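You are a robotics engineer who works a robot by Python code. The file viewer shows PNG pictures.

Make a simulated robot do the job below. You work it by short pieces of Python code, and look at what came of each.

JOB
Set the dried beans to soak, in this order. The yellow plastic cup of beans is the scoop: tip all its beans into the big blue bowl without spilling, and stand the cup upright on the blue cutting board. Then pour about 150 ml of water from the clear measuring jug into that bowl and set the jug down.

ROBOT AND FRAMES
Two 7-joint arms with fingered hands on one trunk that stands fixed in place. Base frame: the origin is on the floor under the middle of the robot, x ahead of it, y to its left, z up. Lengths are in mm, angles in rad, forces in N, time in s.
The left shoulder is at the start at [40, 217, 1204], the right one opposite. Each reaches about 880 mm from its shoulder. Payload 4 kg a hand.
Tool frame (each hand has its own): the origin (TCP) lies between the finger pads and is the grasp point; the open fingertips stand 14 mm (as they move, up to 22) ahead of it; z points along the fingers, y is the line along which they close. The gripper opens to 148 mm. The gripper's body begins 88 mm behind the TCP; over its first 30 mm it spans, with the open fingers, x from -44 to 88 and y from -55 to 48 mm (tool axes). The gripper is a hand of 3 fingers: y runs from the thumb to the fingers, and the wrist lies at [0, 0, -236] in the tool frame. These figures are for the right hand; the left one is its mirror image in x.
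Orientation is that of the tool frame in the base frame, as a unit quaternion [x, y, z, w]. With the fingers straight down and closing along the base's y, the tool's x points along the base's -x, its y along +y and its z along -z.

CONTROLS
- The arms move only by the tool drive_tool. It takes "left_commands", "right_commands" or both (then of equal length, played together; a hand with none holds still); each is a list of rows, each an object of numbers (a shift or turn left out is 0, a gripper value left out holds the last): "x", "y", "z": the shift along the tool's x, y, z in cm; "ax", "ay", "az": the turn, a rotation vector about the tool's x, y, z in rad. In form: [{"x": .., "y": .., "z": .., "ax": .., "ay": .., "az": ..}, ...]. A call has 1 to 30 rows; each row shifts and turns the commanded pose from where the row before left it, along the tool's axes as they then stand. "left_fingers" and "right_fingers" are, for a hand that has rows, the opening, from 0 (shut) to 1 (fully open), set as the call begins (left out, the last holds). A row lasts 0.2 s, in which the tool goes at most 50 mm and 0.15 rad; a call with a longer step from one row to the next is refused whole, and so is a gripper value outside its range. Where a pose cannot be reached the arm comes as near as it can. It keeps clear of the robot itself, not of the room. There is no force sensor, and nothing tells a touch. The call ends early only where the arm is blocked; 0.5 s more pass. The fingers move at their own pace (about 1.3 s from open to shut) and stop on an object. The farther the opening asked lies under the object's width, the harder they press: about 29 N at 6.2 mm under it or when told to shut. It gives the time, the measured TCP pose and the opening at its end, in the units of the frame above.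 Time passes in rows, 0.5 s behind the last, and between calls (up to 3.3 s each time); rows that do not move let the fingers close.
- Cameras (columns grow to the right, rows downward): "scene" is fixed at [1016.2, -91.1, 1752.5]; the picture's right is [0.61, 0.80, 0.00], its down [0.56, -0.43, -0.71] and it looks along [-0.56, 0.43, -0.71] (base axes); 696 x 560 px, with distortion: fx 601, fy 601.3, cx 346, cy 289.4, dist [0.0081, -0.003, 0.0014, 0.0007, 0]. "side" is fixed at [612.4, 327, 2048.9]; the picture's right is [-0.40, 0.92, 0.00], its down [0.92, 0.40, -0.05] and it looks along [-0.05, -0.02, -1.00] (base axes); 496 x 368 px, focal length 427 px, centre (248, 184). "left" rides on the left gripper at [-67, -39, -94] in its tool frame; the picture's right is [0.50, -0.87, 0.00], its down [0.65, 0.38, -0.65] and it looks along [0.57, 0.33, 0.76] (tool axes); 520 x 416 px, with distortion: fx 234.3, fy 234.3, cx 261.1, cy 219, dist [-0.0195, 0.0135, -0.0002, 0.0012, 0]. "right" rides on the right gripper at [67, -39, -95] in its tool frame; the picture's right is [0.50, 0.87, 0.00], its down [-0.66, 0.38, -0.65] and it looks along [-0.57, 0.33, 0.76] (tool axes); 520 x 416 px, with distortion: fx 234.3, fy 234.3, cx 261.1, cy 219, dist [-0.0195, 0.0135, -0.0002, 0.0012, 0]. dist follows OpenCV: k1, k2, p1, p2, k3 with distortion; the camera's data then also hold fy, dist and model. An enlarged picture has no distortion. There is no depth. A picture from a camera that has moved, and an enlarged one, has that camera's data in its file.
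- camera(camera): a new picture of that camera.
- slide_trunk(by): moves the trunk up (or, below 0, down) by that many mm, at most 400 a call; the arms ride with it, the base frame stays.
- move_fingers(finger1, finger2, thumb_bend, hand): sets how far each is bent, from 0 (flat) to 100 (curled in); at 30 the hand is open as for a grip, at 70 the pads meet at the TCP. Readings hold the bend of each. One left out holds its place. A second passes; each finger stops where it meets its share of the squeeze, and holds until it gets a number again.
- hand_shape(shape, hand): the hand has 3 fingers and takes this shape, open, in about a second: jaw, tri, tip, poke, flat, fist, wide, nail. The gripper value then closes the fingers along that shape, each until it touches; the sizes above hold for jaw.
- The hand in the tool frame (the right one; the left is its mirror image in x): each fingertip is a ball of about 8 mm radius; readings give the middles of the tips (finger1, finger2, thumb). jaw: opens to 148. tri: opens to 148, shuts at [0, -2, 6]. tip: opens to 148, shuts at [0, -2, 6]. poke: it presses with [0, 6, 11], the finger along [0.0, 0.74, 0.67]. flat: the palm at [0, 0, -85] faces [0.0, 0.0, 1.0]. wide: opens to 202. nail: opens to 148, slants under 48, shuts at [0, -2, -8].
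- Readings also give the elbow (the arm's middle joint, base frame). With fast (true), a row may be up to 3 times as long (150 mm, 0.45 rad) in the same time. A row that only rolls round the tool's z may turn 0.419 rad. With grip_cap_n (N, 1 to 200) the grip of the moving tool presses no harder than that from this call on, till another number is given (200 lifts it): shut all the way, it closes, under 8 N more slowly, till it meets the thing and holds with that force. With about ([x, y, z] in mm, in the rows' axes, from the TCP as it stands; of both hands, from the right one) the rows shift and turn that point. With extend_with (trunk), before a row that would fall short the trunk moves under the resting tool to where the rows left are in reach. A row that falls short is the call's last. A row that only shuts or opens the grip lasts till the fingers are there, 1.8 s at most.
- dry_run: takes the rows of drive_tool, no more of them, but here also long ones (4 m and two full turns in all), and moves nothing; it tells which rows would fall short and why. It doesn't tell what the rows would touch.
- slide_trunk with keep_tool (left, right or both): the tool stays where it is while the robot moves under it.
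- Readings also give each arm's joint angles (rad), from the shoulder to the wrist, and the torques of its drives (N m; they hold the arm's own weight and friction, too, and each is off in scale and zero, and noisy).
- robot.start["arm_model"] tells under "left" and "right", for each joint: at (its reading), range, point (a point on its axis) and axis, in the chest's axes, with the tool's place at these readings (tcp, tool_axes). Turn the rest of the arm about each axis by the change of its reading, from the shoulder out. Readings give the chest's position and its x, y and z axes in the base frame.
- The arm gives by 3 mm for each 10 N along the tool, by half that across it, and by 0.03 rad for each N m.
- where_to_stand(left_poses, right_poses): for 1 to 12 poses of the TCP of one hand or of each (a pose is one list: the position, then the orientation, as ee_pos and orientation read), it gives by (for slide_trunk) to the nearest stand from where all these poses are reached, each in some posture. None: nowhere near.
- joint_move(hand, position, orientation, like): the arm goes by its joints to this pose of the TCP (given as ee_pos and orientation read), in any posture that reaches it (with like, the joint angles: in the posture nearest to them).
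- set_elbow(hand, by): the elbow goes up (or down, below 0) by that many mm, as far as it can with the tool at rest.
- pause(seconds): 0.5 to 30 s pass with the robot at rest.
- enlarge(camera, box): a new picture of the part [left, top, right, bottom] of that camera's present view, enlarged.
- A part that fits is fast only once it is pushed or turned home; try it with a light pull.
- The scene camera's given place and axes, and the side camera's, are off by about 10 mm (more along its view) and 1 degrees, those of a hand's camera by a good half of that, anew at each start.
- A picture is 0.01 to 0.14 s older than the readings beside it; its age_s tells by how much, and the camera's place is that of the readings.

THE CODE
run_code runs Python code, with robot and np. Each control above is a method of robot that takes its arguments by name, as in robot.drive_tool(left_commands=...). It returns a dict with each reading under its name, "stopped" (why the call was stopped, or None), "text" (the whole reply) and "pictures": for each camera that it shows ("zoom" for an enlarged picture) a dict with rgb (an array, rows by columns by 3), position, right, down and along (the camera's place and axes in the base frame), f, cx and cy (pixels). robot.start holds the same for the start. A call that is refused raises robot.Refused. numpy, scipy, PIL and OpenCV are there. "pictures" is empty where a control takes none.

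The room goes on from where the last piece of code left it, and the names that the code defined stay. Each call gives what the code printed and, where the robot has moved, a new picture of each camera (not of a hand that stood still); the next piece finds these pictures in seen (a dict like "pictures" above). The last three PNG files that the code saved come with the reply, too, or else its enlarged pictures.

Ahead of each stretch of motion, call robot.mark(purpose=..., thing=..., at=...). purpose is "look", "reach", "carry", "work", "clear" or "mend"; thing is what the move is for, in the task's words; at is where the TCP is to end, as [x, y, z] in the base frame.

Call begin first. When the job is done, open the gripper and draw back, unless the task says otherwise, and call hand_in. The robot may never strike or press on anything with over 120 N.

Request:
begin()

```text
The code runs in /workdir/runs/start0.
time_s: 0.0
left_ee_pos: [399.1, 437.2, 1343.5]
left_orientation: [-0.001, 1.0, -0.001, 0.001]
left_opening: 148.0
left_shape: jaw
left_bend: [30.0, 30.0, 30.0]
left_fingertips: [[-70.6, 41.1, 5.9], [70.8, 41.5, 6.3], [0.2, -82.1, 5.6]]
left_joint angles: [-0.19, 2.559, 0.213, 1.232, -1.41, 2.22, -2.375]
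left_joint torques: [9.72, 9.81, 2.41, -3.35, 0.05, 0.02, -0.18]
left_elbow: [125.2, 410.2, 1501.3]
right_ee_pos: [453.1, 30.1, 1364.3]
right_orientation: [0.0, 1.0, 0.0, 0.0]
right_opening: 148.0
right_shape: jaw
right_bend: [30.0, 30.0, 30.0]
right_fingertips: [[70.8, 41.0, 5.9], [-71.3, 41.1, 5.6], [-0.4, -81.8, 6.1]]
right_joint angles: [2.457, -0.089, -1.89, 0.77, -1.689, 2.539, 1.445]
right_joint torques: [13.09, 5.43, 2.7, -3.84, 0.0, 0.1, 0.29]
right_elbow: [275.8, -155.6, 1478.7]
trunk travel left (down, up): [-375.0, 131.0]
chest position: [4.8, 1.8, 1202.8]
chest axes: [[1.0, 0.0002, -0.0036], [-0.0002, 1.0, -0.0018], [0.0036, 0.0018, 1.0]]
at 0 s; pictures: scene, right, left, side
```

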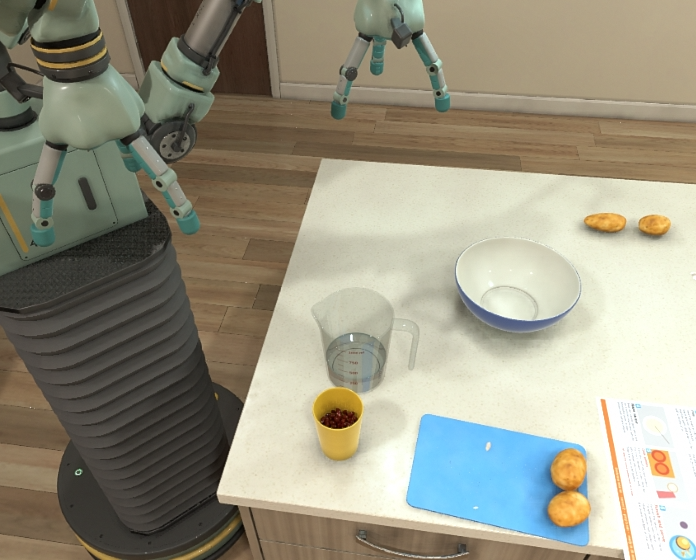

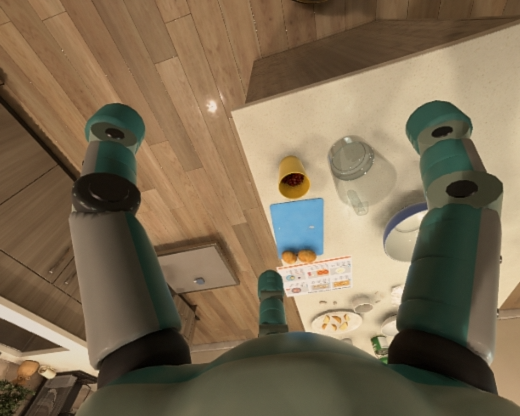

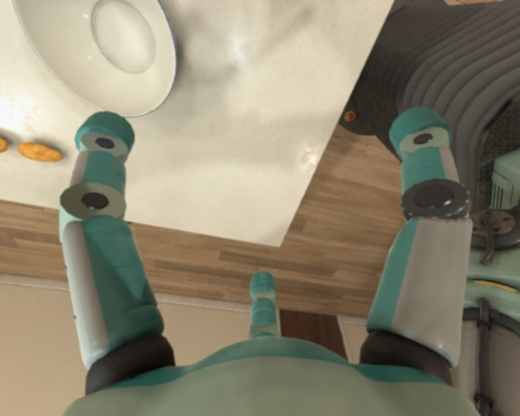

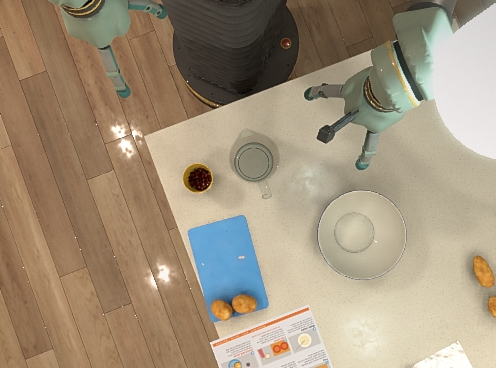

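```python
import pprint
s=robot.start
print(s.keys())
pprint.pprint(s['arm_model'])
for k,p in s['pictures'].items():
    print(k,{a:b for a,b in p.items() if a!='rgb'})
z=robot.enlarge(camera='scene',box=[280,270,440,470])
print({a:b for a,b in z['pictures']['zoom'].items() if a!='rgb'})
z2=robot.enlarge(camera='side',box=[170,115,300,215])
z3=robot.enlarge(camera='right',box=[260,120,400,240])
```

```text
dict_keys(['stopped', 'text', 'time_s', 'left_ee_pos', 'left_orientation', 'left_opening', 'left_shape', 'left_bend', 'left_fingertips', 'left_joint angles', 'left_joint torques', 'left_elbow', 'right_ee_pos', 'right_orientation', 'right_opening', 'right_shape', 'right_bend', 'right_fingertips', 'right_joint angles', 'right_joint torques', 'right_elbow', 'trunk travel left (down, up)', 'chest position', 'chest axes', 'pictures', 'arm_model'])
{'left': {'at': [-0.19059,
                 2.55865,
                 0.2138,
                 1.23203,
                 -1.40953,
                 2.22006,
                 -2.37539],
          'axis': [[0.0, -1.0, -0.0018],
                   [0.9826, 0.0004, -0.1859],
                   [-0.1552, -0.549, -0.8213],
                   [0.1085, 0.8169, -0.5665],
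                   [-0.9777, -0.0155, -0.2095],
                   [-0.6277, 0.5986, 0.4976],
                   [-0.0065, -0.0024, 1.0]],
          'point': [[35.6, 144.2, 1.2],
                    [35.6, 214.3, 1.4],
                    [52.6, 274.5, 91.3],
                    [121.8, 409.5, 299.3],
                    [203.3, 428.2, 341.9],
                    [388.0, 431.2, 381.5],
                    [388.3, 431.3, 326.5]],
          'range': [[-1.15192, 2.96706],
                    [-0.40143, 2.56563],
                    [-2.56563, 2.56563],
                    [0.03491, 2.51327],
                    [-2.86234, 2.86234],
                    [-2.86234, 2.86234],
                    [-3.00197, 3.00197]],
          'slides': [False, False, False, False, False, False, False],
          'tcp': [389.5, 431.7, 145.8],
          'tool_axes': [[-1.0, -0.001, -0.0065],
                        [-0.001, 1.0, 0.0024],
                        [0.0065, 0.0024, -1.0]]},
 'right': {'at': [2.4576,
                  -0.08971,
                  -1.89072,
                  0.76934,
                  -1.68861,
                  2.5398,
                  1.44531],
           'axis': [[0.0, -1.0, -0.0018],
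                    [0.7774, 0.0012, -0.629],
                    [0.6265, 0.0882, 0.7744],
                    [-0.7557, 0.3121, 0.5758],
                    [0.5829, 0.7214, 0.374],
                    [0.1117, 0.8606, -0.4968],
                    [0.0065, 0.0031, -1.0]],
           'point': [[35.6, -148.6, 0.7],
                     [35.6, -218.8, 0.6],
                     [104.3, -209.1, 85.4],
                     [270.2, -158.1, 275.5],
                     [331.0, -112.6, 330.6],
                     [441.1, 23.7, 401.2],
                     [441.4, 23.8, 346.2]],
           'range': [[-1.15192, 2.96706],
                     [-0.40143, 2.56563],
                     [-2.56563, 2.56563],
                     [0.03491, 2.51327],
                     [-2.86234, 2.86234],
                     [-2.86234, 2.86234],
                     [-3.00197, 3.00197]],
           'slides': [False, False, False, False, False, False, False],
           'tcp': [442.6, 24.4, 165.6],
           'tool_axes': [[-1.0, 0.0001, -0.0065],
                         [0.0001, 1.0, 0.0031],
                         [0.0065, 0.0031, -1.0]]}}
scene {'position': array([1016.2,  -91.1, 1752.5]), 'right': array([0.6054, 0.7959, 0.    ]), 'down': array([ 0.563 , -0.4282, -0.7069]), 'along': array([-0.5626,  0.4279, -0.7073]), 'f': 601.0, 'cx': 346.0, 'cy': 289.4, 'fy': 601.3, 'dist': array([ 0.0081, -0.003 ,  0.0014,  0.0007,  0.    ]), 'model': 'radial', 'age_s': 0.054}
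right {'position': array([ 385.2,  -10.3, 1459.5]), 'right': array([-4.992e-01,  8.665e-01, -1.000e-04]), 'down': array([0.6555, 0.3777, 0.6539]), 'along': array([ 0.5666,  0.3264, -0.7566]), 'f': 234.3, 'cx': 261.1, 'cy': 219.0, 'fy': 234.3, 'dist': array([-0.0195,  0.0135, -0.0002,  0.0012,  0.    ]), 'model': 'radial', 'age_s': 0.029}
left {'position': array([ 468.2,  397. , 1439.6]), 'right': array([-0.4983, -0.867 ,  0.0018]), 'down': array([-0.655 ,  0.3778,  0.6545]), 'along': array([-0.5681,  0.3249, -0.7561]), 'f': 234.3, 'cx': 261.1, 'cy': 219.0, 'fy': 234.3, 'dist': array([-0.0195,  0.0135, -0.0002,  0.0012,  0.    ]), 'model': 'radial', 'age_s': 0.037}
side {'position': array([ 612.4,  327. , 2048.9]), 'right': array([-0.3983,  0.9173,  0.    ]), 'down': array([ 0.916 ,  0.3977, -0.0533]), 'along': array([-0.0489, -0.0212, -0.9986]), 'f': 426.8, 'cx': 248.0, 'cy': 184.0, 'age_s': 0.031}
{'position': array([1016.2,  -91.1, 1752.5]), 'right': array([0.6054, 0.7959, 0.    ]), 'down': array([ 0.563 , -0.4282, -0.7069]), 'along': array([-0.5626,  0.4279, -0.7073]), 'f': 1692.1, 'cx': 308.6, 'cy': 54.7, 'age_s': 0.054}
at 0 s; pictures: 002_zoom.png, 003_zoom.png, 004_zoom.png
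```

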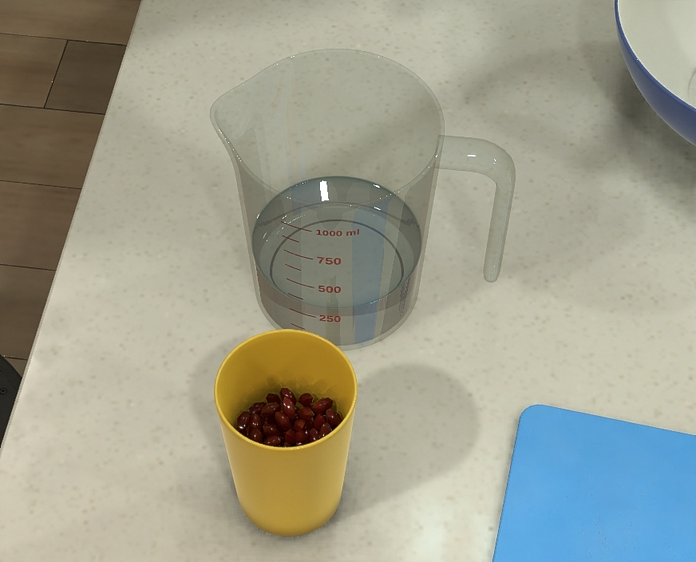

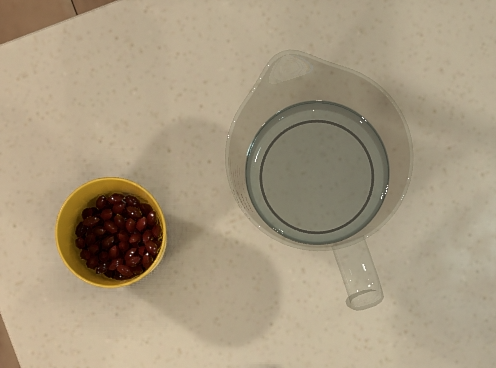

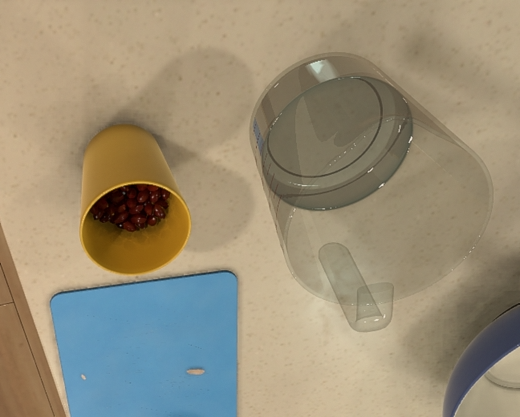

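```python
import cv2, pickle
from PIL import Image
from scipy.spatial.transform import Rotation as R
from scipy.optimize import least_squares
Z={}
def zoom(name,cam,box,save=True,scale=1):
    p=robot.enlarge(camera=cam,box=box)['pictures']['zoom']
    Z[name]=p
    if save:
        im=Image.fromarray(p['rgb'])
        if scale!=1: im=im.resize((int(im.width*scale),int(im.height*scale)),Image.LANCZOS)
        im.save(name+'.png')
    return p
def ray(p,u,v):
    f=p['f'];fy=p.get('fy',f)
    if 'dist' in p:
        K=np.array([[f,0,p['cx']],[0,fy,p['cy']],[0,0,1]])
        x,y=cv2.undistortPoints(np.array([[[u,v]]],float),K,np.array(p['dist']))[0,0]
    else: x,y=(u-p['cx'])/f,(v-p['cy'])/fy
    d=np.array(p['right'])*x+np.array(p['down'])*y+np.array(p['along'])
    return np.array(p['position'],float),d/np.linalg.norm(d)
def onz(p,u,v,z):
    o,d=ray(p,u,v);return o+d*(z-o[2])/d[2]
def tri(obs):
    A=np.zeros((3,3));b=np.zeros(3);rs=[]
    for p,u,v in obs:
        o,d=ray(p,u,v);M=np.eye(3)-np.outer(d,d);A+=M;b+=M@o;rs.append((o,M))
    X=np.linalg.solve(A,b)
    return X.round(1),[round(float(np.linalg.norm(M@(X-o))),1) for o,M in rs]
def proj(p,X):
    X=np.atleast_2d(X)-np.array(p['position'])
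    x=X@np.array(p['right']);y=X@np.array(p['down']);z=X@np.array(p['along'])
    x=x/z;y=y/z
    if 'dist' in p:
        k1,k2,p1,p2,k3=p['dist'];r2=x*x+y*y;c=1+k1*r2+k2*r2*r2+k3*r2**3
        x,y=x*c+2*p1*x*y+p2*(r2+2*x*x),y*c+p1*(r2+2*y*y)+2*p2*x*y
    return np.stack([p['f']*x+p['cx'],p.get('fy',p['f'])*y+p['cy']],1)
P0=s['pictures']
Z['sc_cj']=z['pictures']['zoom'];Z['sd_cj']=z2['pictures']['zoom'];Z['r_cj']=z3['pictures']['zoom']
for k in P0: Image.fromarray(P0[k]['rgb']).resize((P0[k]['rgb'].shape[1]*2,P0[k]['rgb'].shape[0]*2),Image.LANCZOS).save('p0_'+k+'.png')
print('corner near',tri([(P0['scene'],217.5,494),(P0['side'],144,135.5),(P0['right'],231.5,111)]))
print('corner far',tri([(P0['scene'],321.5,158),(P0['left'],280,246)]))
zoom('sc_bowl','scene',[440,220,600,350])
zoom('sd_bowl','side',[300,180,430,290])
zoom('sc_board','scene',[390,390,610,560])
```

```text
corner near (array([556.7,   5.1, 904. ]), [10.9, 14.8, 6.3])
corner far (array([ -4. , 606.7, 963.8]), [4.7, 4.7])
at 0 s; pictures: sc_bowl.png, sd_bowl.png, sc_board.png
```

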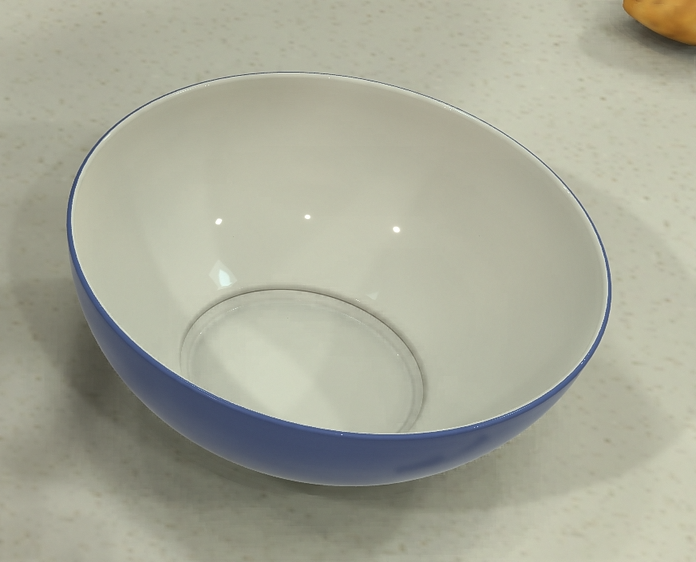

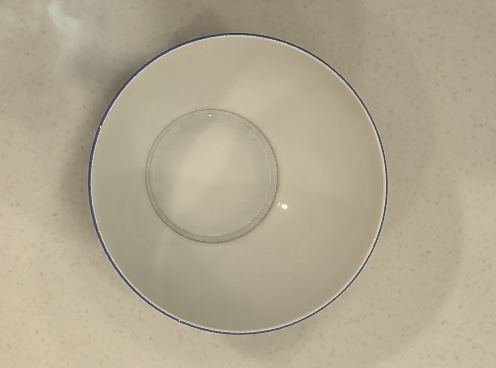

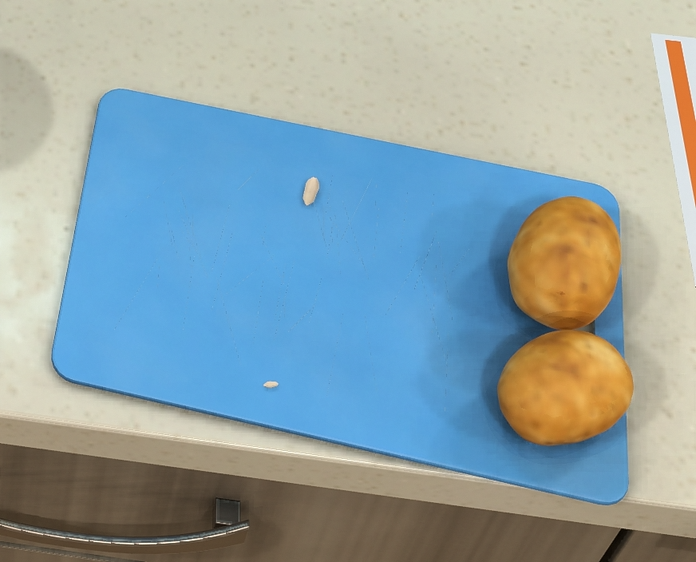

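```python
zoom('sd_board','side',[175,205,335,345],scale=1.5)
zoom('r_board','right',[250,185,370,300],scale=1.5)
zoom('sc_lh','scene',[315,20,465,130])
```

```text
at 0 s; pictures: sd_board.png, r_board.png, sc_lh.png
```

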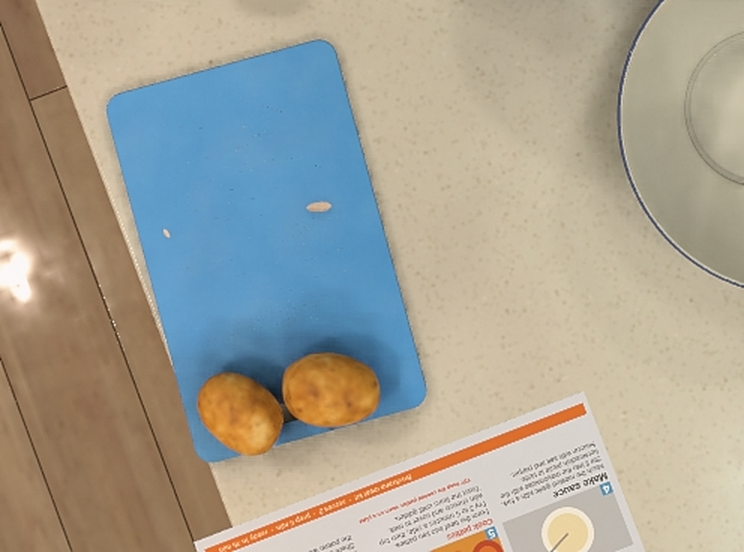

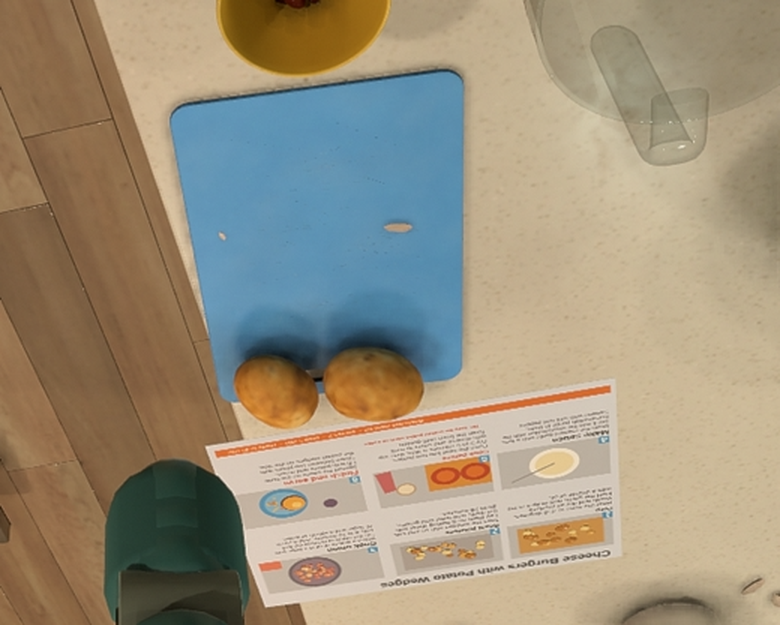

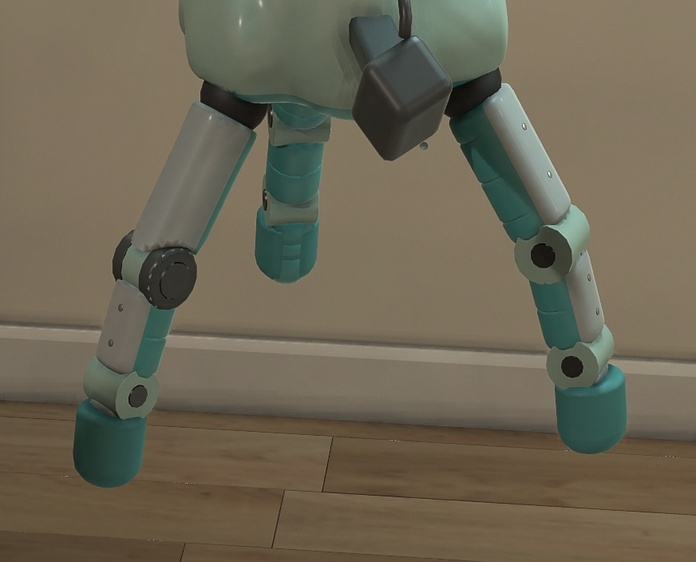

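```python
zoom('sc_rh','scene',[15,120,215,260])
zoom('sd_rh','side',[90,0,190,110])
zoom('sd_lh','side',[290,70,400,180])
```

```text
at 0 s; pictures: sc_rh.png, sd_rh.png, sd_lh.png
```

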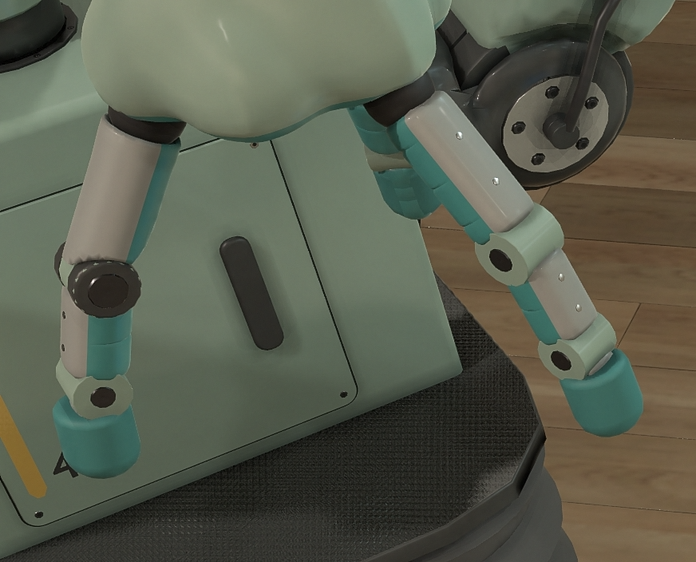

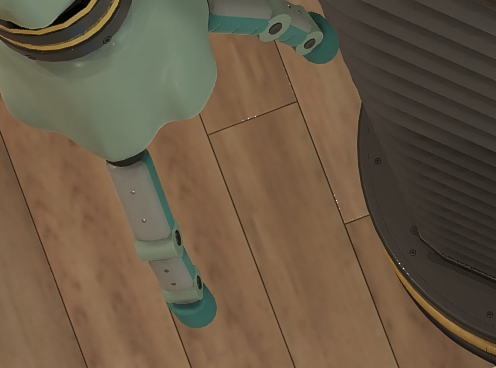

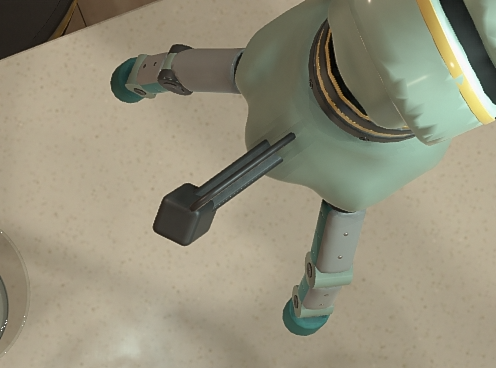

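```python
def tips(rd,h):
    Rm=R.from_quat(rd[h+'_orientation']).as_matrix()
    return np.array(rd[h+'_ee_pos'])+np.array(rd[h+'_fingertips'])@Rm.T
TL=tips(s,'left');TR=tips(s,'right')
print(TL,TR)
for n,T in [('sc_lh',TL),('sc_rh',TR),('sd_lh',TL),('sd_rh',TR)]:
    print(n,proj(Z[n],T).round(1).tolist())
zoom('sc_corner','scene',[200,450,300,530])
zoom('sd_corner','side',[125,115,205,175])
zoom('r_corner','right',[205,80,285,145])
```

```text
[[ 469.62941181  478.42938821 1337.65880002]
 [ 328.22997901  478.54550546 1336.97548447]
 [ 399.07524727  355.08873923 1338.06398651]] [[ 382.3   71.1 1358.4]
 [ 524.4   71.2 1358.7]
 [ 453.5  -51.7 1358.2]]
sc_lh [[548.1, 422.8], [255.2, 257.9], [82.0, 452.0]]
sc_rh [[395.8, 188.3], [587.4, 399.3], [94.7, 439.4]]
sd_lh [[315.0, 316.1], [422.5, 60.7], [143.2, 91.0]]
sd_rh [[320.0, 58.1], [201.5, 318.3], [34.3, 90.7]]
at 0 s; pictures: sc_corner.png, sd_corner.png, r_corner.png
```

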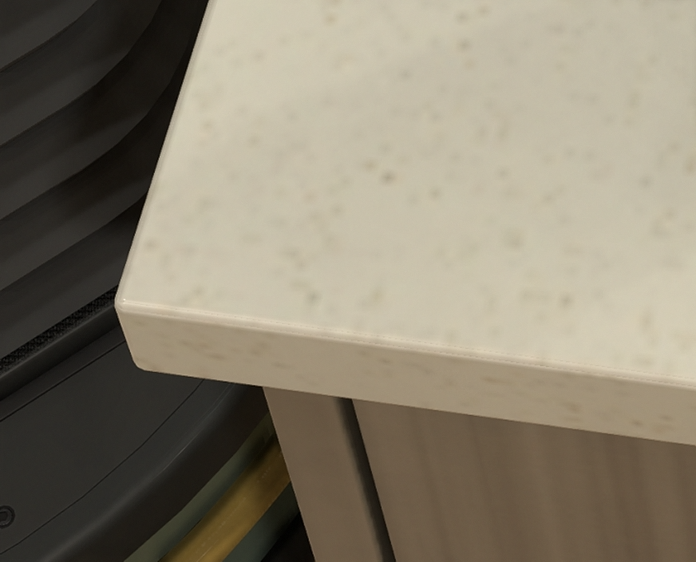

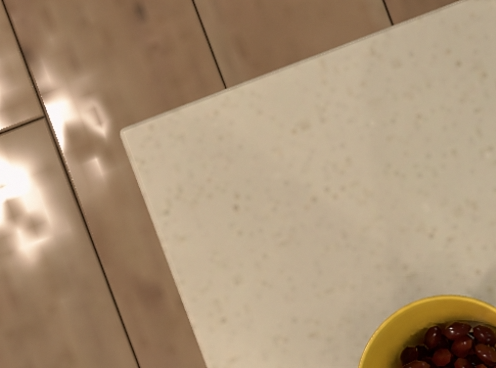

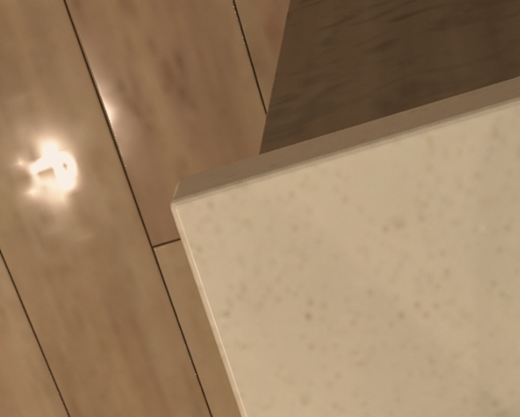

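```python
zoom('l_bowl','left',[0,0,220,176])
zoom('sc_far','scene',[560,180,696,290])
zoom('sd_far','side',[400,240,496,340])
```

```text
at 0 s; pictures: l_bowl.png, sc_far.png, sd_far.png
```

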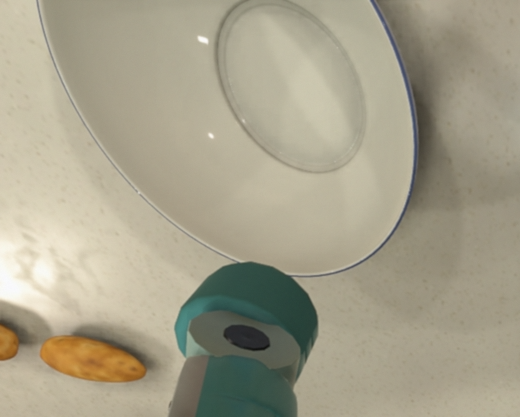

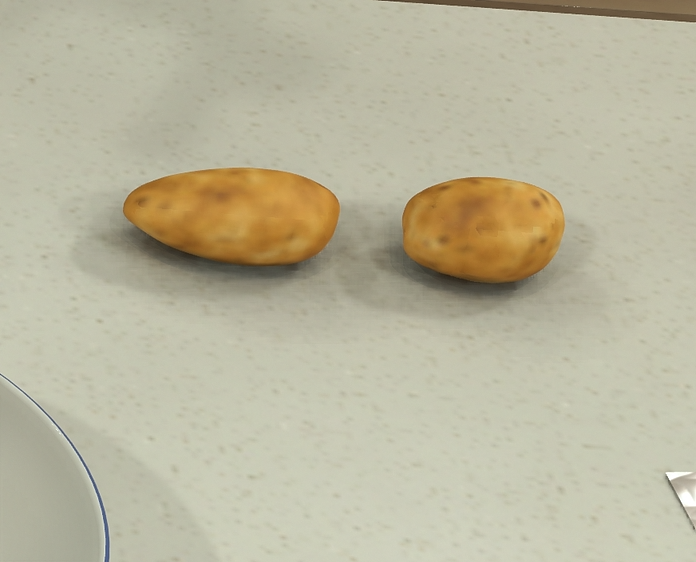

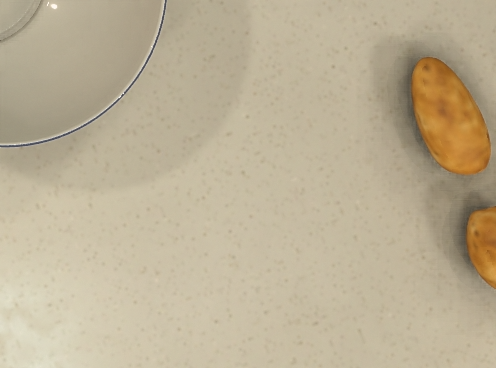

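```python
for k in P0: Z['P0_'+k]=P0[k]
def camof(n):
    if n.startswith('P0_'): return n[3:]
    return {'sc':'scene','sd':'side','r':'right','l':'left'}[n.split('_')[0]]
CAMS=['scene','side','right','left']
def corr(p,c):
    # c: 6 numbers in the camera's own axes
    A=np.stack([p['right'],p['down'],p['along']],1).astype(float)
    U,_,Vt=np.linalg.svd(A);A=U@Vt
    A2=A@R.from_rotvec(c[3:]).as_matrix()
    q=dict(p);q['position']=np.array(p['position'])+A@c[:3];q['right'],q['down'],q['along']=A2.T
    return q
pts={
 'corner':([('sc_corner',117,303),('sd_corner',120,130),('r_corner',171,205)],-1),
 'speck':([('sc_corner',387,178),('sd_corner',236,208),('r_corner',308,316)],0),
 'crumb1':([('sc_board',311,191),('sd_board',319/1.5,207/1.5),('r_board',398/1.5,228/1.5)],None),
 'crumb2':([('sc_board',271,384),('sd_board',166.5/1.5,233/1.5),('r_board',222/1.5,236/1.5)],None),
 'paper':([('sc_board',652,34),('sd_board',583/1.5,392/1.5),('r_board',615/1.5,379/1.5)],0),
 'far':([('P0_scene',321.5,158),('P0_left',280,246)],-1),
 'potato':([('sc_far',232,216),('sd_far',451,116),('l_bowl',93,359)],None),
}
def outw(rd,h):
    t=np.array(rd[h+'_fingertips']);t[:,2]=0;t/=np.linalg.norm(t,axis=1)[:,None]
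    return t@R.from_quat(rd[h+'_orientation']).as_matrix().T
OL,OR=outw(s,'left'),outw(s,'right')
tipobs=[('sc_lh',TL[0],OL[0],591,426),('sc_lh',TL[1],OL[1],286,259),('sc_lh',TL[2],OL[2],107,459),
 ('sc_rh',TR[0],OR[0],411,190),('sc_rh',TR[1],OR[1],607,402),('sc_rh',TR[2],OR[2],100,443),
 ('sd_lh',TL[0],OL[0],305,316),('sd_lh',TL[2],OL[2],130,82),('sd_rh',TR[0],OR[0],321,45),('sd_rh',TR[1],OR[1],196,308)]
circ={
 'cup':([('sc_cj',[(215,388),(286,329.5),(357.5,388),(288,449)]),('sd_cj',[(56,232),(111,177),(167,232),(111,288)]),('r_cj',[(79.5,228),(135,275),(191,226),(135,181)])],[540,130,1020,38]),
 'bowl':([('sc_bowl',[(67,222),(300,71.5),(611.5,288),(370,438),(150,104),(500,131)]),('sd_bowl',[(88.5,184),(238,33),(387.5,184),(238,335)]),('l_bowl',[(419,140),(310,277),(37,5),(137,193)])],[530,580,1010,105]),
 'bowlfoot':([('sc_bowl',[(180,360),(275,289),(426,392)]),('sd_bowl',[(146,176),(212,109),(279,176),(212,243)]),('l_bowl',[(216,50),(316,173),(367,110)])],[530,580,920,50]),
 'jug':([('sc_cj',[(330,48.5),(444,130),(345,207),(400,66)]),('sd_cj',[(413,155),(320,250),(225,158),(385,89)]),('r_cj',[(493,200),(375,305),(470,150)])],[440,260,1070,58]),
 'water':([('sc_cj',[(251,243),(335,176),(422,245),(335,310)]),('sd_cj',[(246,172),(318,100),(390,172),(318,244)]),('r_cj',[(261,150),(413,132),(315,210),(350,76)])],[440,260,950,52]),
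}
pn=list(pts);cn=list(circ)
x0=np.concatenate([np.zeros(24),[910,3]]+[tri([(Z[n],u,v) for n,u,v in pts[k][0]])[0] for k in pn]+[circ[k][1] for k in cn]).astype(float)
def res(x,verbose=False):
    C={c:x[6*i:6*i+6] for i,c in enumerate(CAMS)};zt,off=x[24:26];r=[]
    for c in CAMS:
        k=1 if c in('scene','side') else .55
        r+=list(C[c][:3]/(np.array([7,7,12])*k))+list(C[c][3:]/(0.012*k))
    def pc(n): return corr(Z[n],C[camof(n)])
    def perp(n,u,v,X):
        o,d=ray(pc(n),u,v);return np.cross(d,X-o)
    for i,k in enumerate(pn):
        X=x[26+3*i:29+3*i];sg={'far':2.5,'potato':1.5}.get(k,.6)
        for n,u,v in pts[k][0]:
            e=perp(n,u,v,X);r+=list(e/sg)
            if verbose:print(k,n,np.linalg.norm(e).round(1))
        if pts[k][1] is not None: r.append((X[2]-zt-pts[k][1])/.7)
    for n,T,O,u,v in tipobs:
        e=perp(n,u,v,T+O*off);r+=list(e/1.5)
        if verbose:print('tip',n,np.linalg.norm(e).round(1))
    b=26+3*len(pn)
    for i,k in enumerate(cn):
        c=x[b+4*i:b+4*i+4]
        for n,uv in circ[k][0]:
            e=[np.linalg.norm(onz(pc(n),u,v,c[2])[:2]-c[:2])-c[3] for u,v in uv];r+=[a/.8 for a in e]
            if verbose:print(k,n,np.round(e,1))
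    return np.array(r)
sol=least_squares(res,x0,loss='soft_l1',x_scale='jac');x=sol.x;res(x,True)
CC={c:x[6*i:6*i+6] for i,c in enumerate(CAMS)}
np.set_printoptions(suppress=True,precision=3,linewidth=150)
print(CC,x[24:26])
for i,k in enumerate(pn):print(k,x[26+3*i:29+3*i])
b=26+3*len(pn)
for i,k in enumerate(cn):print(k,x[b+4*i:b+4*i+4])
def ZC(n): return corr(Z[n],CC[camof(n)])
```

```text
corner sc_corner 0.2
corner sd_corner 0.2
corner r_corner 0.0
speck sc_corner 0.2
speck sd_corner 0.3
speck r_corner 0.1
crumb1 sc_board 0.2
crumb1 sd_board 0.1
crumb1 r_board 0.1
crumb2 sc_board 0.1
crumb2 sd_board 0.1
crumb2 r_board 0.1
paper sc_board 0.2
paper sd_board 0.2
paper r_board 0.1
far P0_scene 4.3
far P0_left 2.6
potato sc_far 0.4
potato sd_far 1.1
potato l_bowl 1.2
tip sc_lh 0.4
tip sc_lh 0.8
tip sc_lh 0.7
tip sc_rh 0.9
tip sc_rh 0.9
tip sc_rh 1.0
tip sd_lh 1.1
tip sd_lh 0.9
tip sd_rh 1.0
tip sd_rh 0.2
cup sc_cj [-0.1 -0.1 -0.1 -0.5]
cup sd_cj [ 0.3 -0.1 -0.1  0.5]
cup r_cj [ 0.  -0.1  0.2  0.2]
bowl sc_bowl [-0.   0.4  0.  -0.5 -1.2 -0.2]
bowl sd_bowl [ 0.   0.2 -0.2  0.6]
bowl l_bowl [ 0.9 -0.2 -0.4  0.7]
bowlfoot sc_bowl [-0.1 -0.1 -0.1]
bowlfoot sd_bowl [ 0.   0.2 -0.2 -0.1]
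bowlfoot l_bowl [ 0.3  0.3 -0.1]
jug sc_cj [ 0.3  0.4 -0.1 -0.8]
jug sd_cj [-0.1  0.1  0.   0.2]
jug r_cj [ 0.2 -0.1 -0.2]
water sc_cj [0.1 0.4 0.4 0.3]
water sd_cj [-0.5  0.1 -0.1 -0.3]
water r_cj [ 0.5 -0.1 -0.3 -0.5]
{'scene': array([ 1.593,  0.932,  9.384,  0.005, -0.013, -0.001]), 'side': array([ 2.121, -1.605, -4.402, -0.009,  0.004, -0.012]), 'right': array([-1.307,  3.324, -8.035, -0.   , -0.006,  0.   ]), 'left': array([-2.933,  0.364, -7.563, -0.01 ,  0.001,  0.002])} [911.996   2.024]
corner [559.035   5.63  910.959]
speck [569.189  66.157 911.786]
crumb1 [746.737 377.027 917.475]
crumb2 [804.355 291.042 916.991]
paper [787.491 589.718 912.172]
far [-77.25  639.23  911.062]
potato [520.363 970.5   928.359]
cup [ 602.959  196.926 1011.213   36.744]
bowl [ 565.003  620.892 1002.15   110.006]
bowlfoot [564.846 622.402 922.528  52.643]
jug [ 505.128  303.029 1057.022   59.897]
water [505.173 304.211 954.458  50.816]
at 0 s; pictures: none, as the robot has not moved
```

```python
zoom('sc_jug','scene',[300,280,430,400],scale=1.6)
zoom('sc_scale','scene',[315,325,400,395],scale=1.6)
zoom('sd_jug','side',[215,122,295,205],scale=2)
```

```text
at 0 s; pictures: sc_jug.png, sc_scale.png, sd_jug.png
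```

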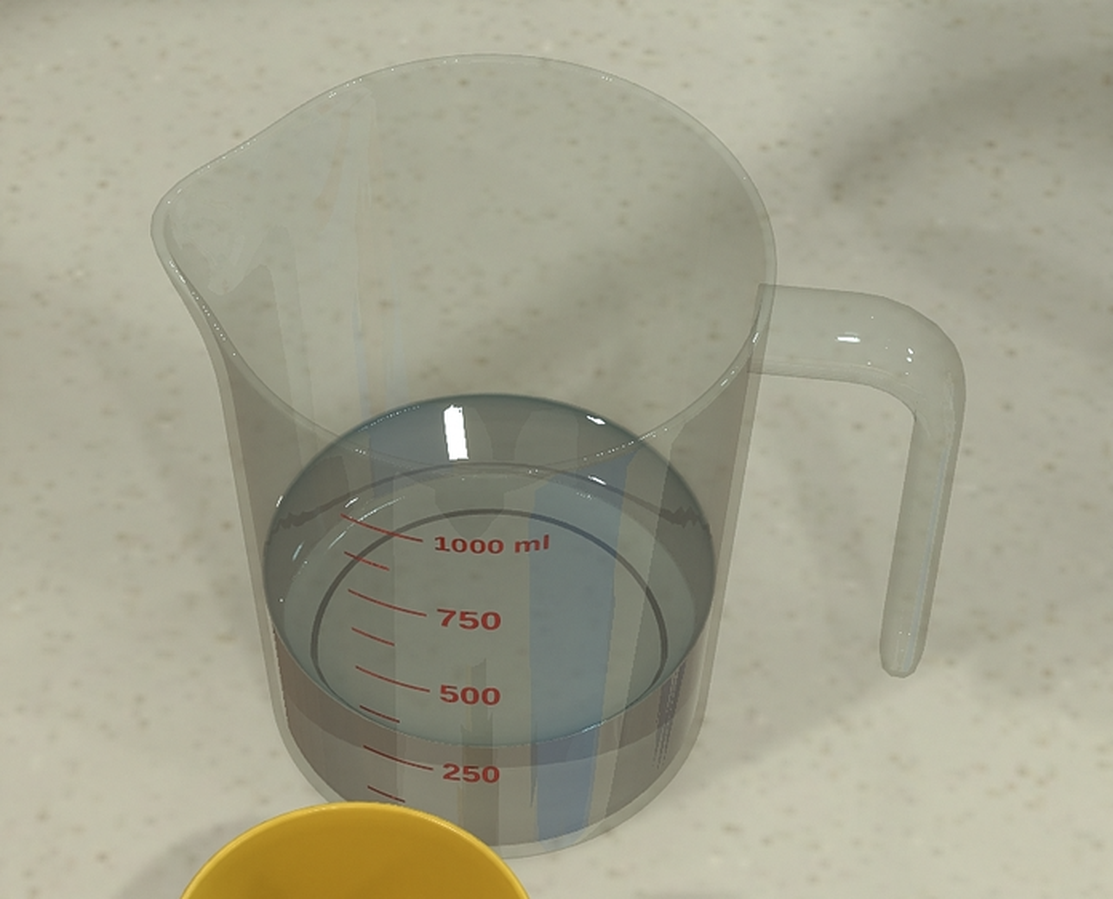

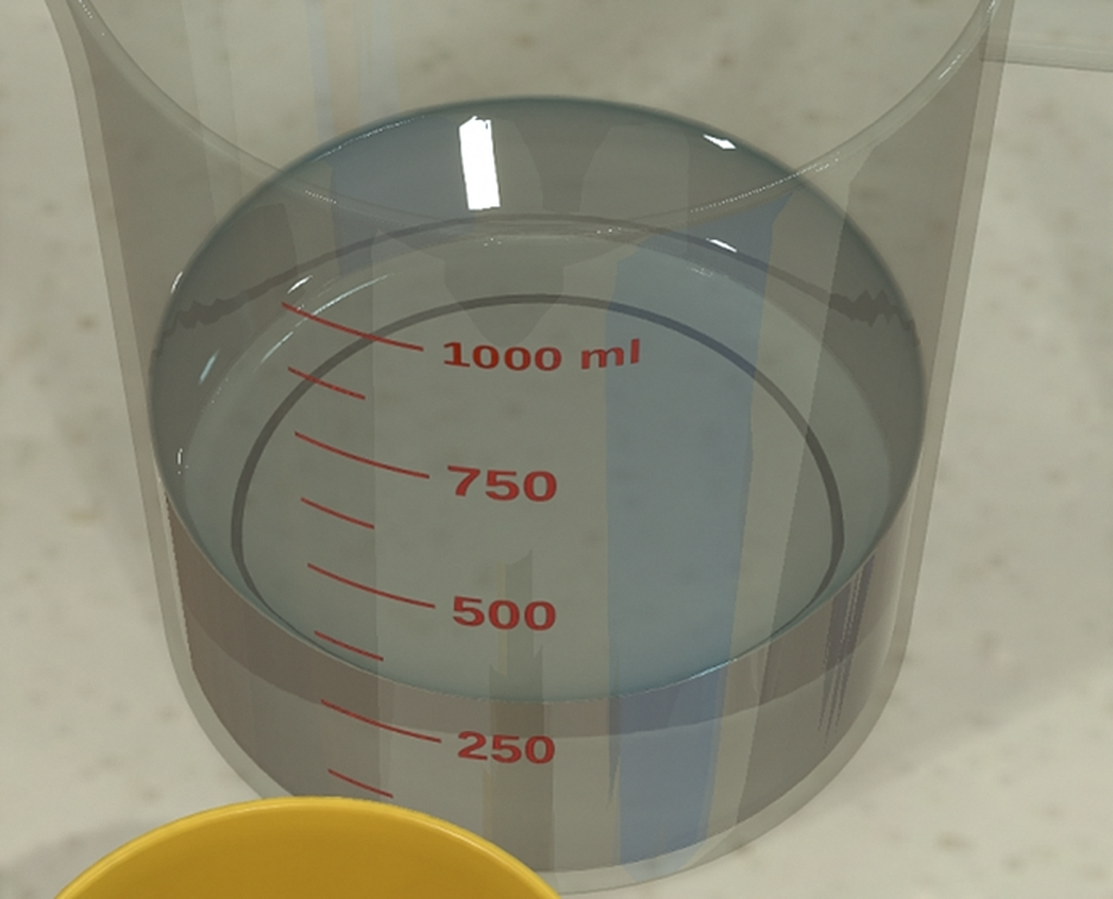

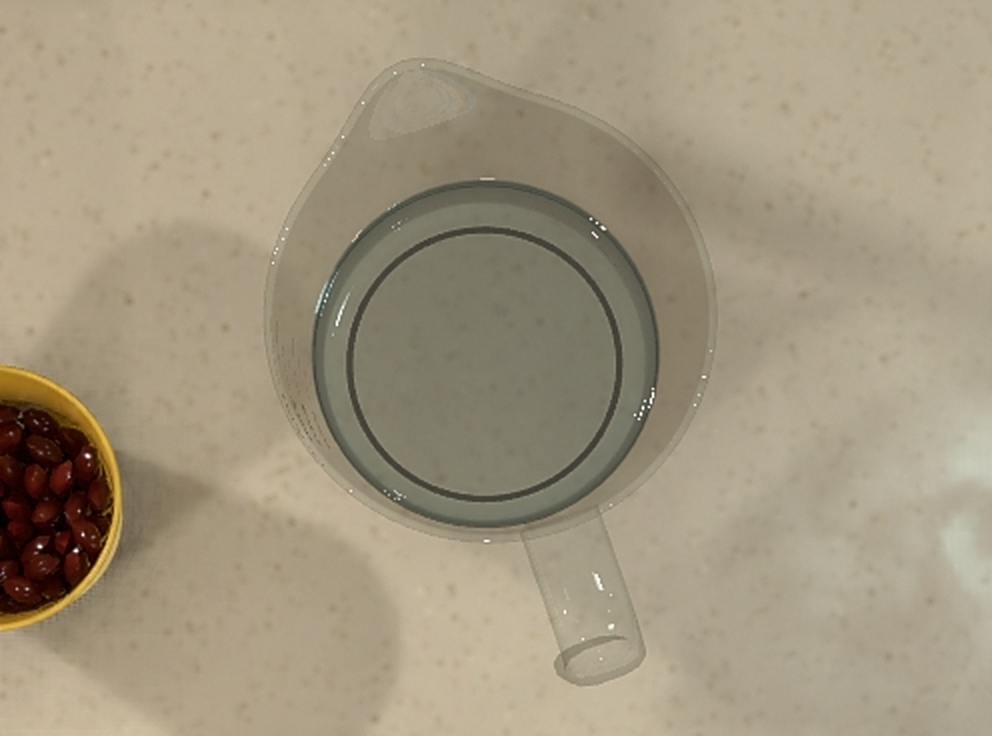

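```python
zoom('r_jug','right',[320,128,405,220],scale=2)
zoom('sc_cup','scene',[295,380,385,465],scale=1.5)
zoom('r_cup','right',[262,148,325,203],scale=1.5)
```

```text
at 0 s; pictures: r_jug.png, sc_cup.png, r_cup.png
```

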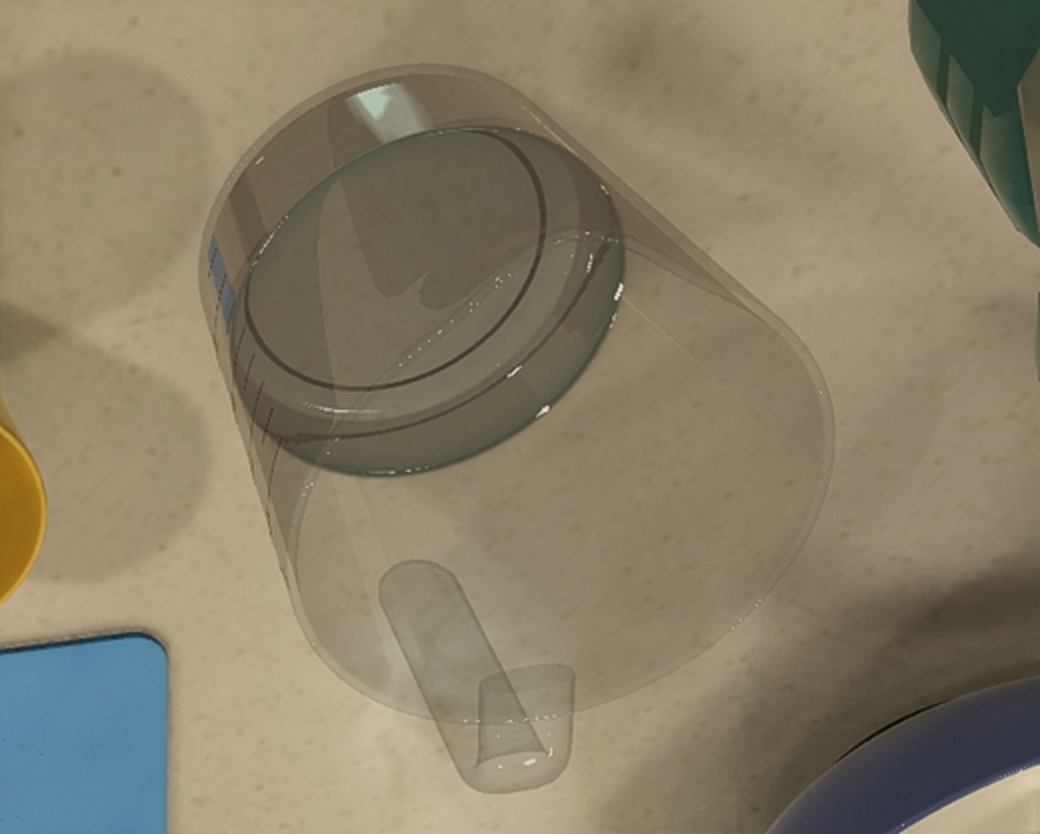

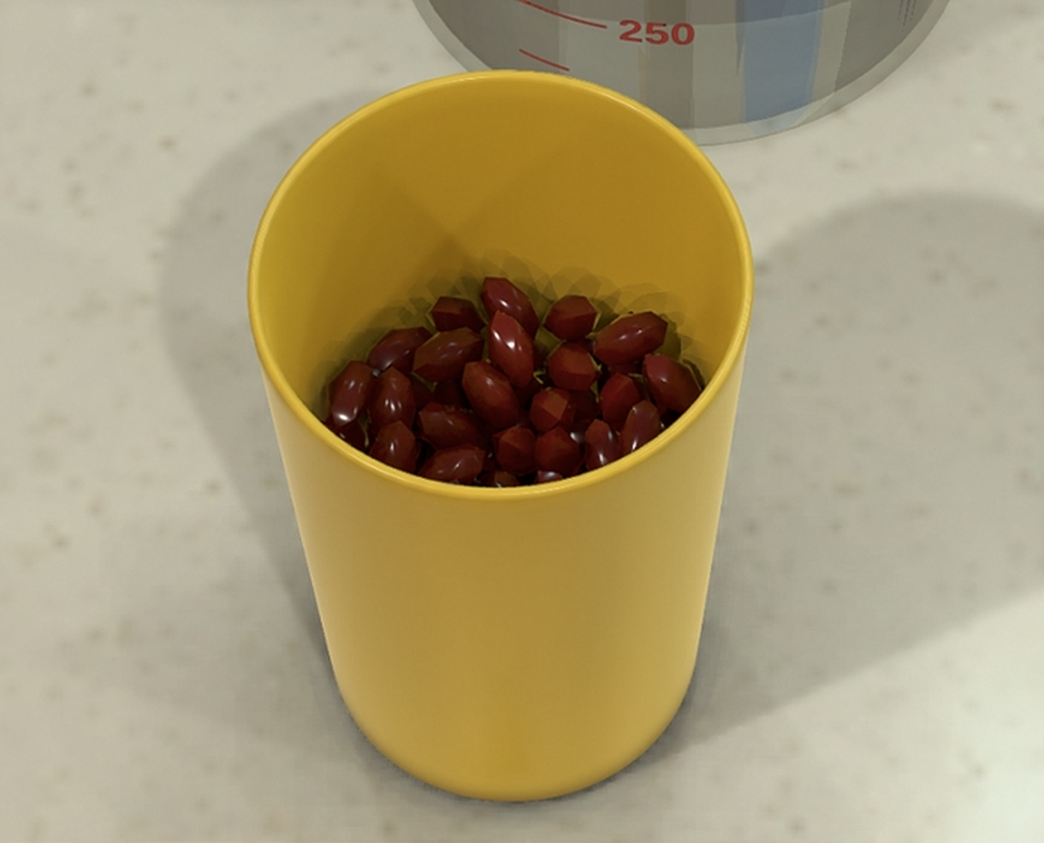

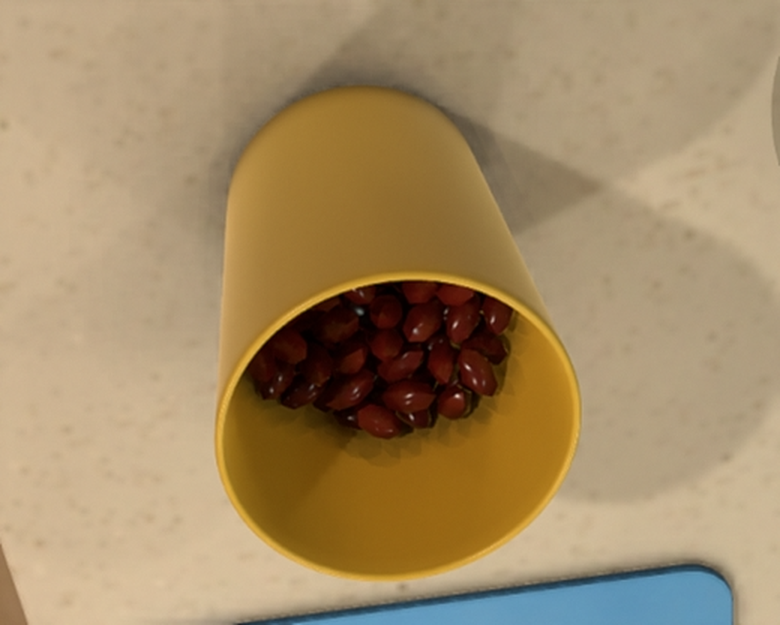

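```python
ZT=912.0
print('spout',tri([(ZC('sc_jug'),152/1.6,215/1.6),(ZC('sd_jug'),410/2,59/2),(ZC('r_jug'),600/2,232/2)]))
print('spout top view',onz(ZC('sd_jug'),410/2,59/2,1057))
print('handle end',tri([(ZC('sc_jug'),900/1.6,668/1.6),(ZC('sd_jug'),591/2,655/2),(ZC('r_jug'),413/2,570/2)]))
print('handle root',tri([(ZC('sc_jug'),757/1.6,328/1.6),(ZC('sd_jug'),561/2,520/2),(ZC('r_jug'),527/2,682/2)]))
print('handle outer', onz(ZC('sd_jug'),606/2,680/2,1030), onz(ZC('sd_jug'),522/2,533/2,1040),onz(ZC('sd_jug'),599/2,510/2,1040))
JC=np.array([505.1,303.5])
def oncone(p,u,v,c,r0,r1,z0,z1,near=True):
    o,d=ray(p,u,v)
    k=(r1-r0)/(z1-z0);a0=r0+k*(o[2]-z0);a1=k*d[2];e=o[:2]-c
    ts=np.sort(np.roots([d[:2]@d[:2]-a1*a1,2*(e@d[:2]-a0*a1),e@e-a0*a0]).real)
    return o+d*ts[0 if near else 1]
for nm,u,v in [(1000,423,349),(875,364,397),(750,429,477),(625,374,527),(500,435,606),(375,383,659),(250,441,741),(125,392,796),('w',380,672),('w',440,690),('w',560,700)]:
    print(nm,oncone(ZC('sc_scale'),u/1.6,v/1.6,JC,50.5,59.5,912,1057))
# silhouette radius at heights
def silr(p,u,v,c):
    o,d=ray(p,u,v);t=-((o[:2]-c)@d[:2])/(d[:2]@d[:2]);X=o+d*t;return round(X[2]-ZT,1),round(np.linalg.norm(X[:2]-c),1)
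print('jug sil',[silr(ZC('sc_scale'),u/1.6,v/1.6,JC) for u,v in [(80,110),(120,350),(165,620),(1005,50),(960,350),(912,620)]])
CUP=np.array([603,197.])
print('cup sil',[silr(ZC('sc_cup'),u/1.5,v/1.5,CUP) for u,v in [(262,370),(298,540),(332,680),(745,350),(720,520),(697,665)]])
print('cup foot',onz(ZC('sc_cup'),520/1.5,801/1.5,914),onz(ZC('r_cup'),360/1.5,86/1.5,914))
for u,v in [(105,97),(330,36),(430,403),(203,467)]: print('board',onz(ZC('sd_board'),u/1.5,v/1.5,916))
for u,v in [(240,412),(331,390)]: print('potato',onz(ZC('sd_board'),u/1.5,v/1.5,940))
print('board edge',tri([(ZC('sc_board'),104,93),(ZC('sd_board'),329/1.5,42/1.5),(ZC('r_board'),459/1.5,74/1.5)]))
print(tri([(ZC('sc_board'),57,372),(ZC('sd_board'),110/1.5,98/1.5),(ZC('r_board'),174/1.5,110/1.5)]))
```

```text
spout (array([ 451.1,  256.8, 1056.4]), [2.0, 1.1, 3.0])
spout top view [ 451.972  255.988 1057.   ]
handle end (array([573.1, 368.7, 939.7]), [1.6, 0.7, 1.8])
handle root (array([ 546.4,  342.7, 1044.8]), [0.1, 0.2, 0.3])
handle outer [ 580.18   371.492 1030.   ] [ 553.706  334.482 1040.   ] [ 539.619  350.809 1040.   ]
1000 [ 542.189  258.917 1032.73 ]
875 [ 535.453  255.013 1020.012]
750 [ 541.276  260.272 1006.541]
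625 [534.813 256.588 993.045]
500 [540.31  261.694 978.99 ]
375 [533.998 258.179 964.364]
250 [539.224 263.228 948.818]
125 [533.071 259.885 933.173]
w [533.457 258.07  961.198]
w [539.768 262.744 960.434]
w [549.735 274.056 959.883]
jug sil [(np.float64(104.1), np.float64(56.6)), (np.float64(56.5), np.float64(53.2)), (np.float64(-1.3), np.float64(49.2)), (np.float64(116.7), np.float64(58.6)), (np.float64(57.9), np.float64(55.4)), (np.float64(0.2), np.float64(51.4))]
cup sil [(np.float64(81.2), np.float64(36.0)), (np.float64(34.0), np.float64(32.6)), (np.float64(-7.9), np.float64(29.0)), (np.float64(81.9), np.float64(35.4)), (np.float64(35.3), np.float64(32.1)), (np.float64(-7.3), np.float64(28.8))]
cup foot [627.349 180.302 914.   ] [578.427 182.061 914.   ]
board [738.643 215.649 916.   ]
board [639.391 337.059 916.   ]
board [835.362 498.174 916.   ]
board [935.606 377.114 916.   ]
potato [886.572 383.538 940.   ]
potato [849.347 432.026 940.   ]
board edge (array([642.9, 337.4, 914.2]), [1.7, 0.9, 0.9])
(array([739.8, 219. , 913.1]), [1.1, 1.6, 0.7])
at 0 s; pictures: none, as the robot has not moved
```

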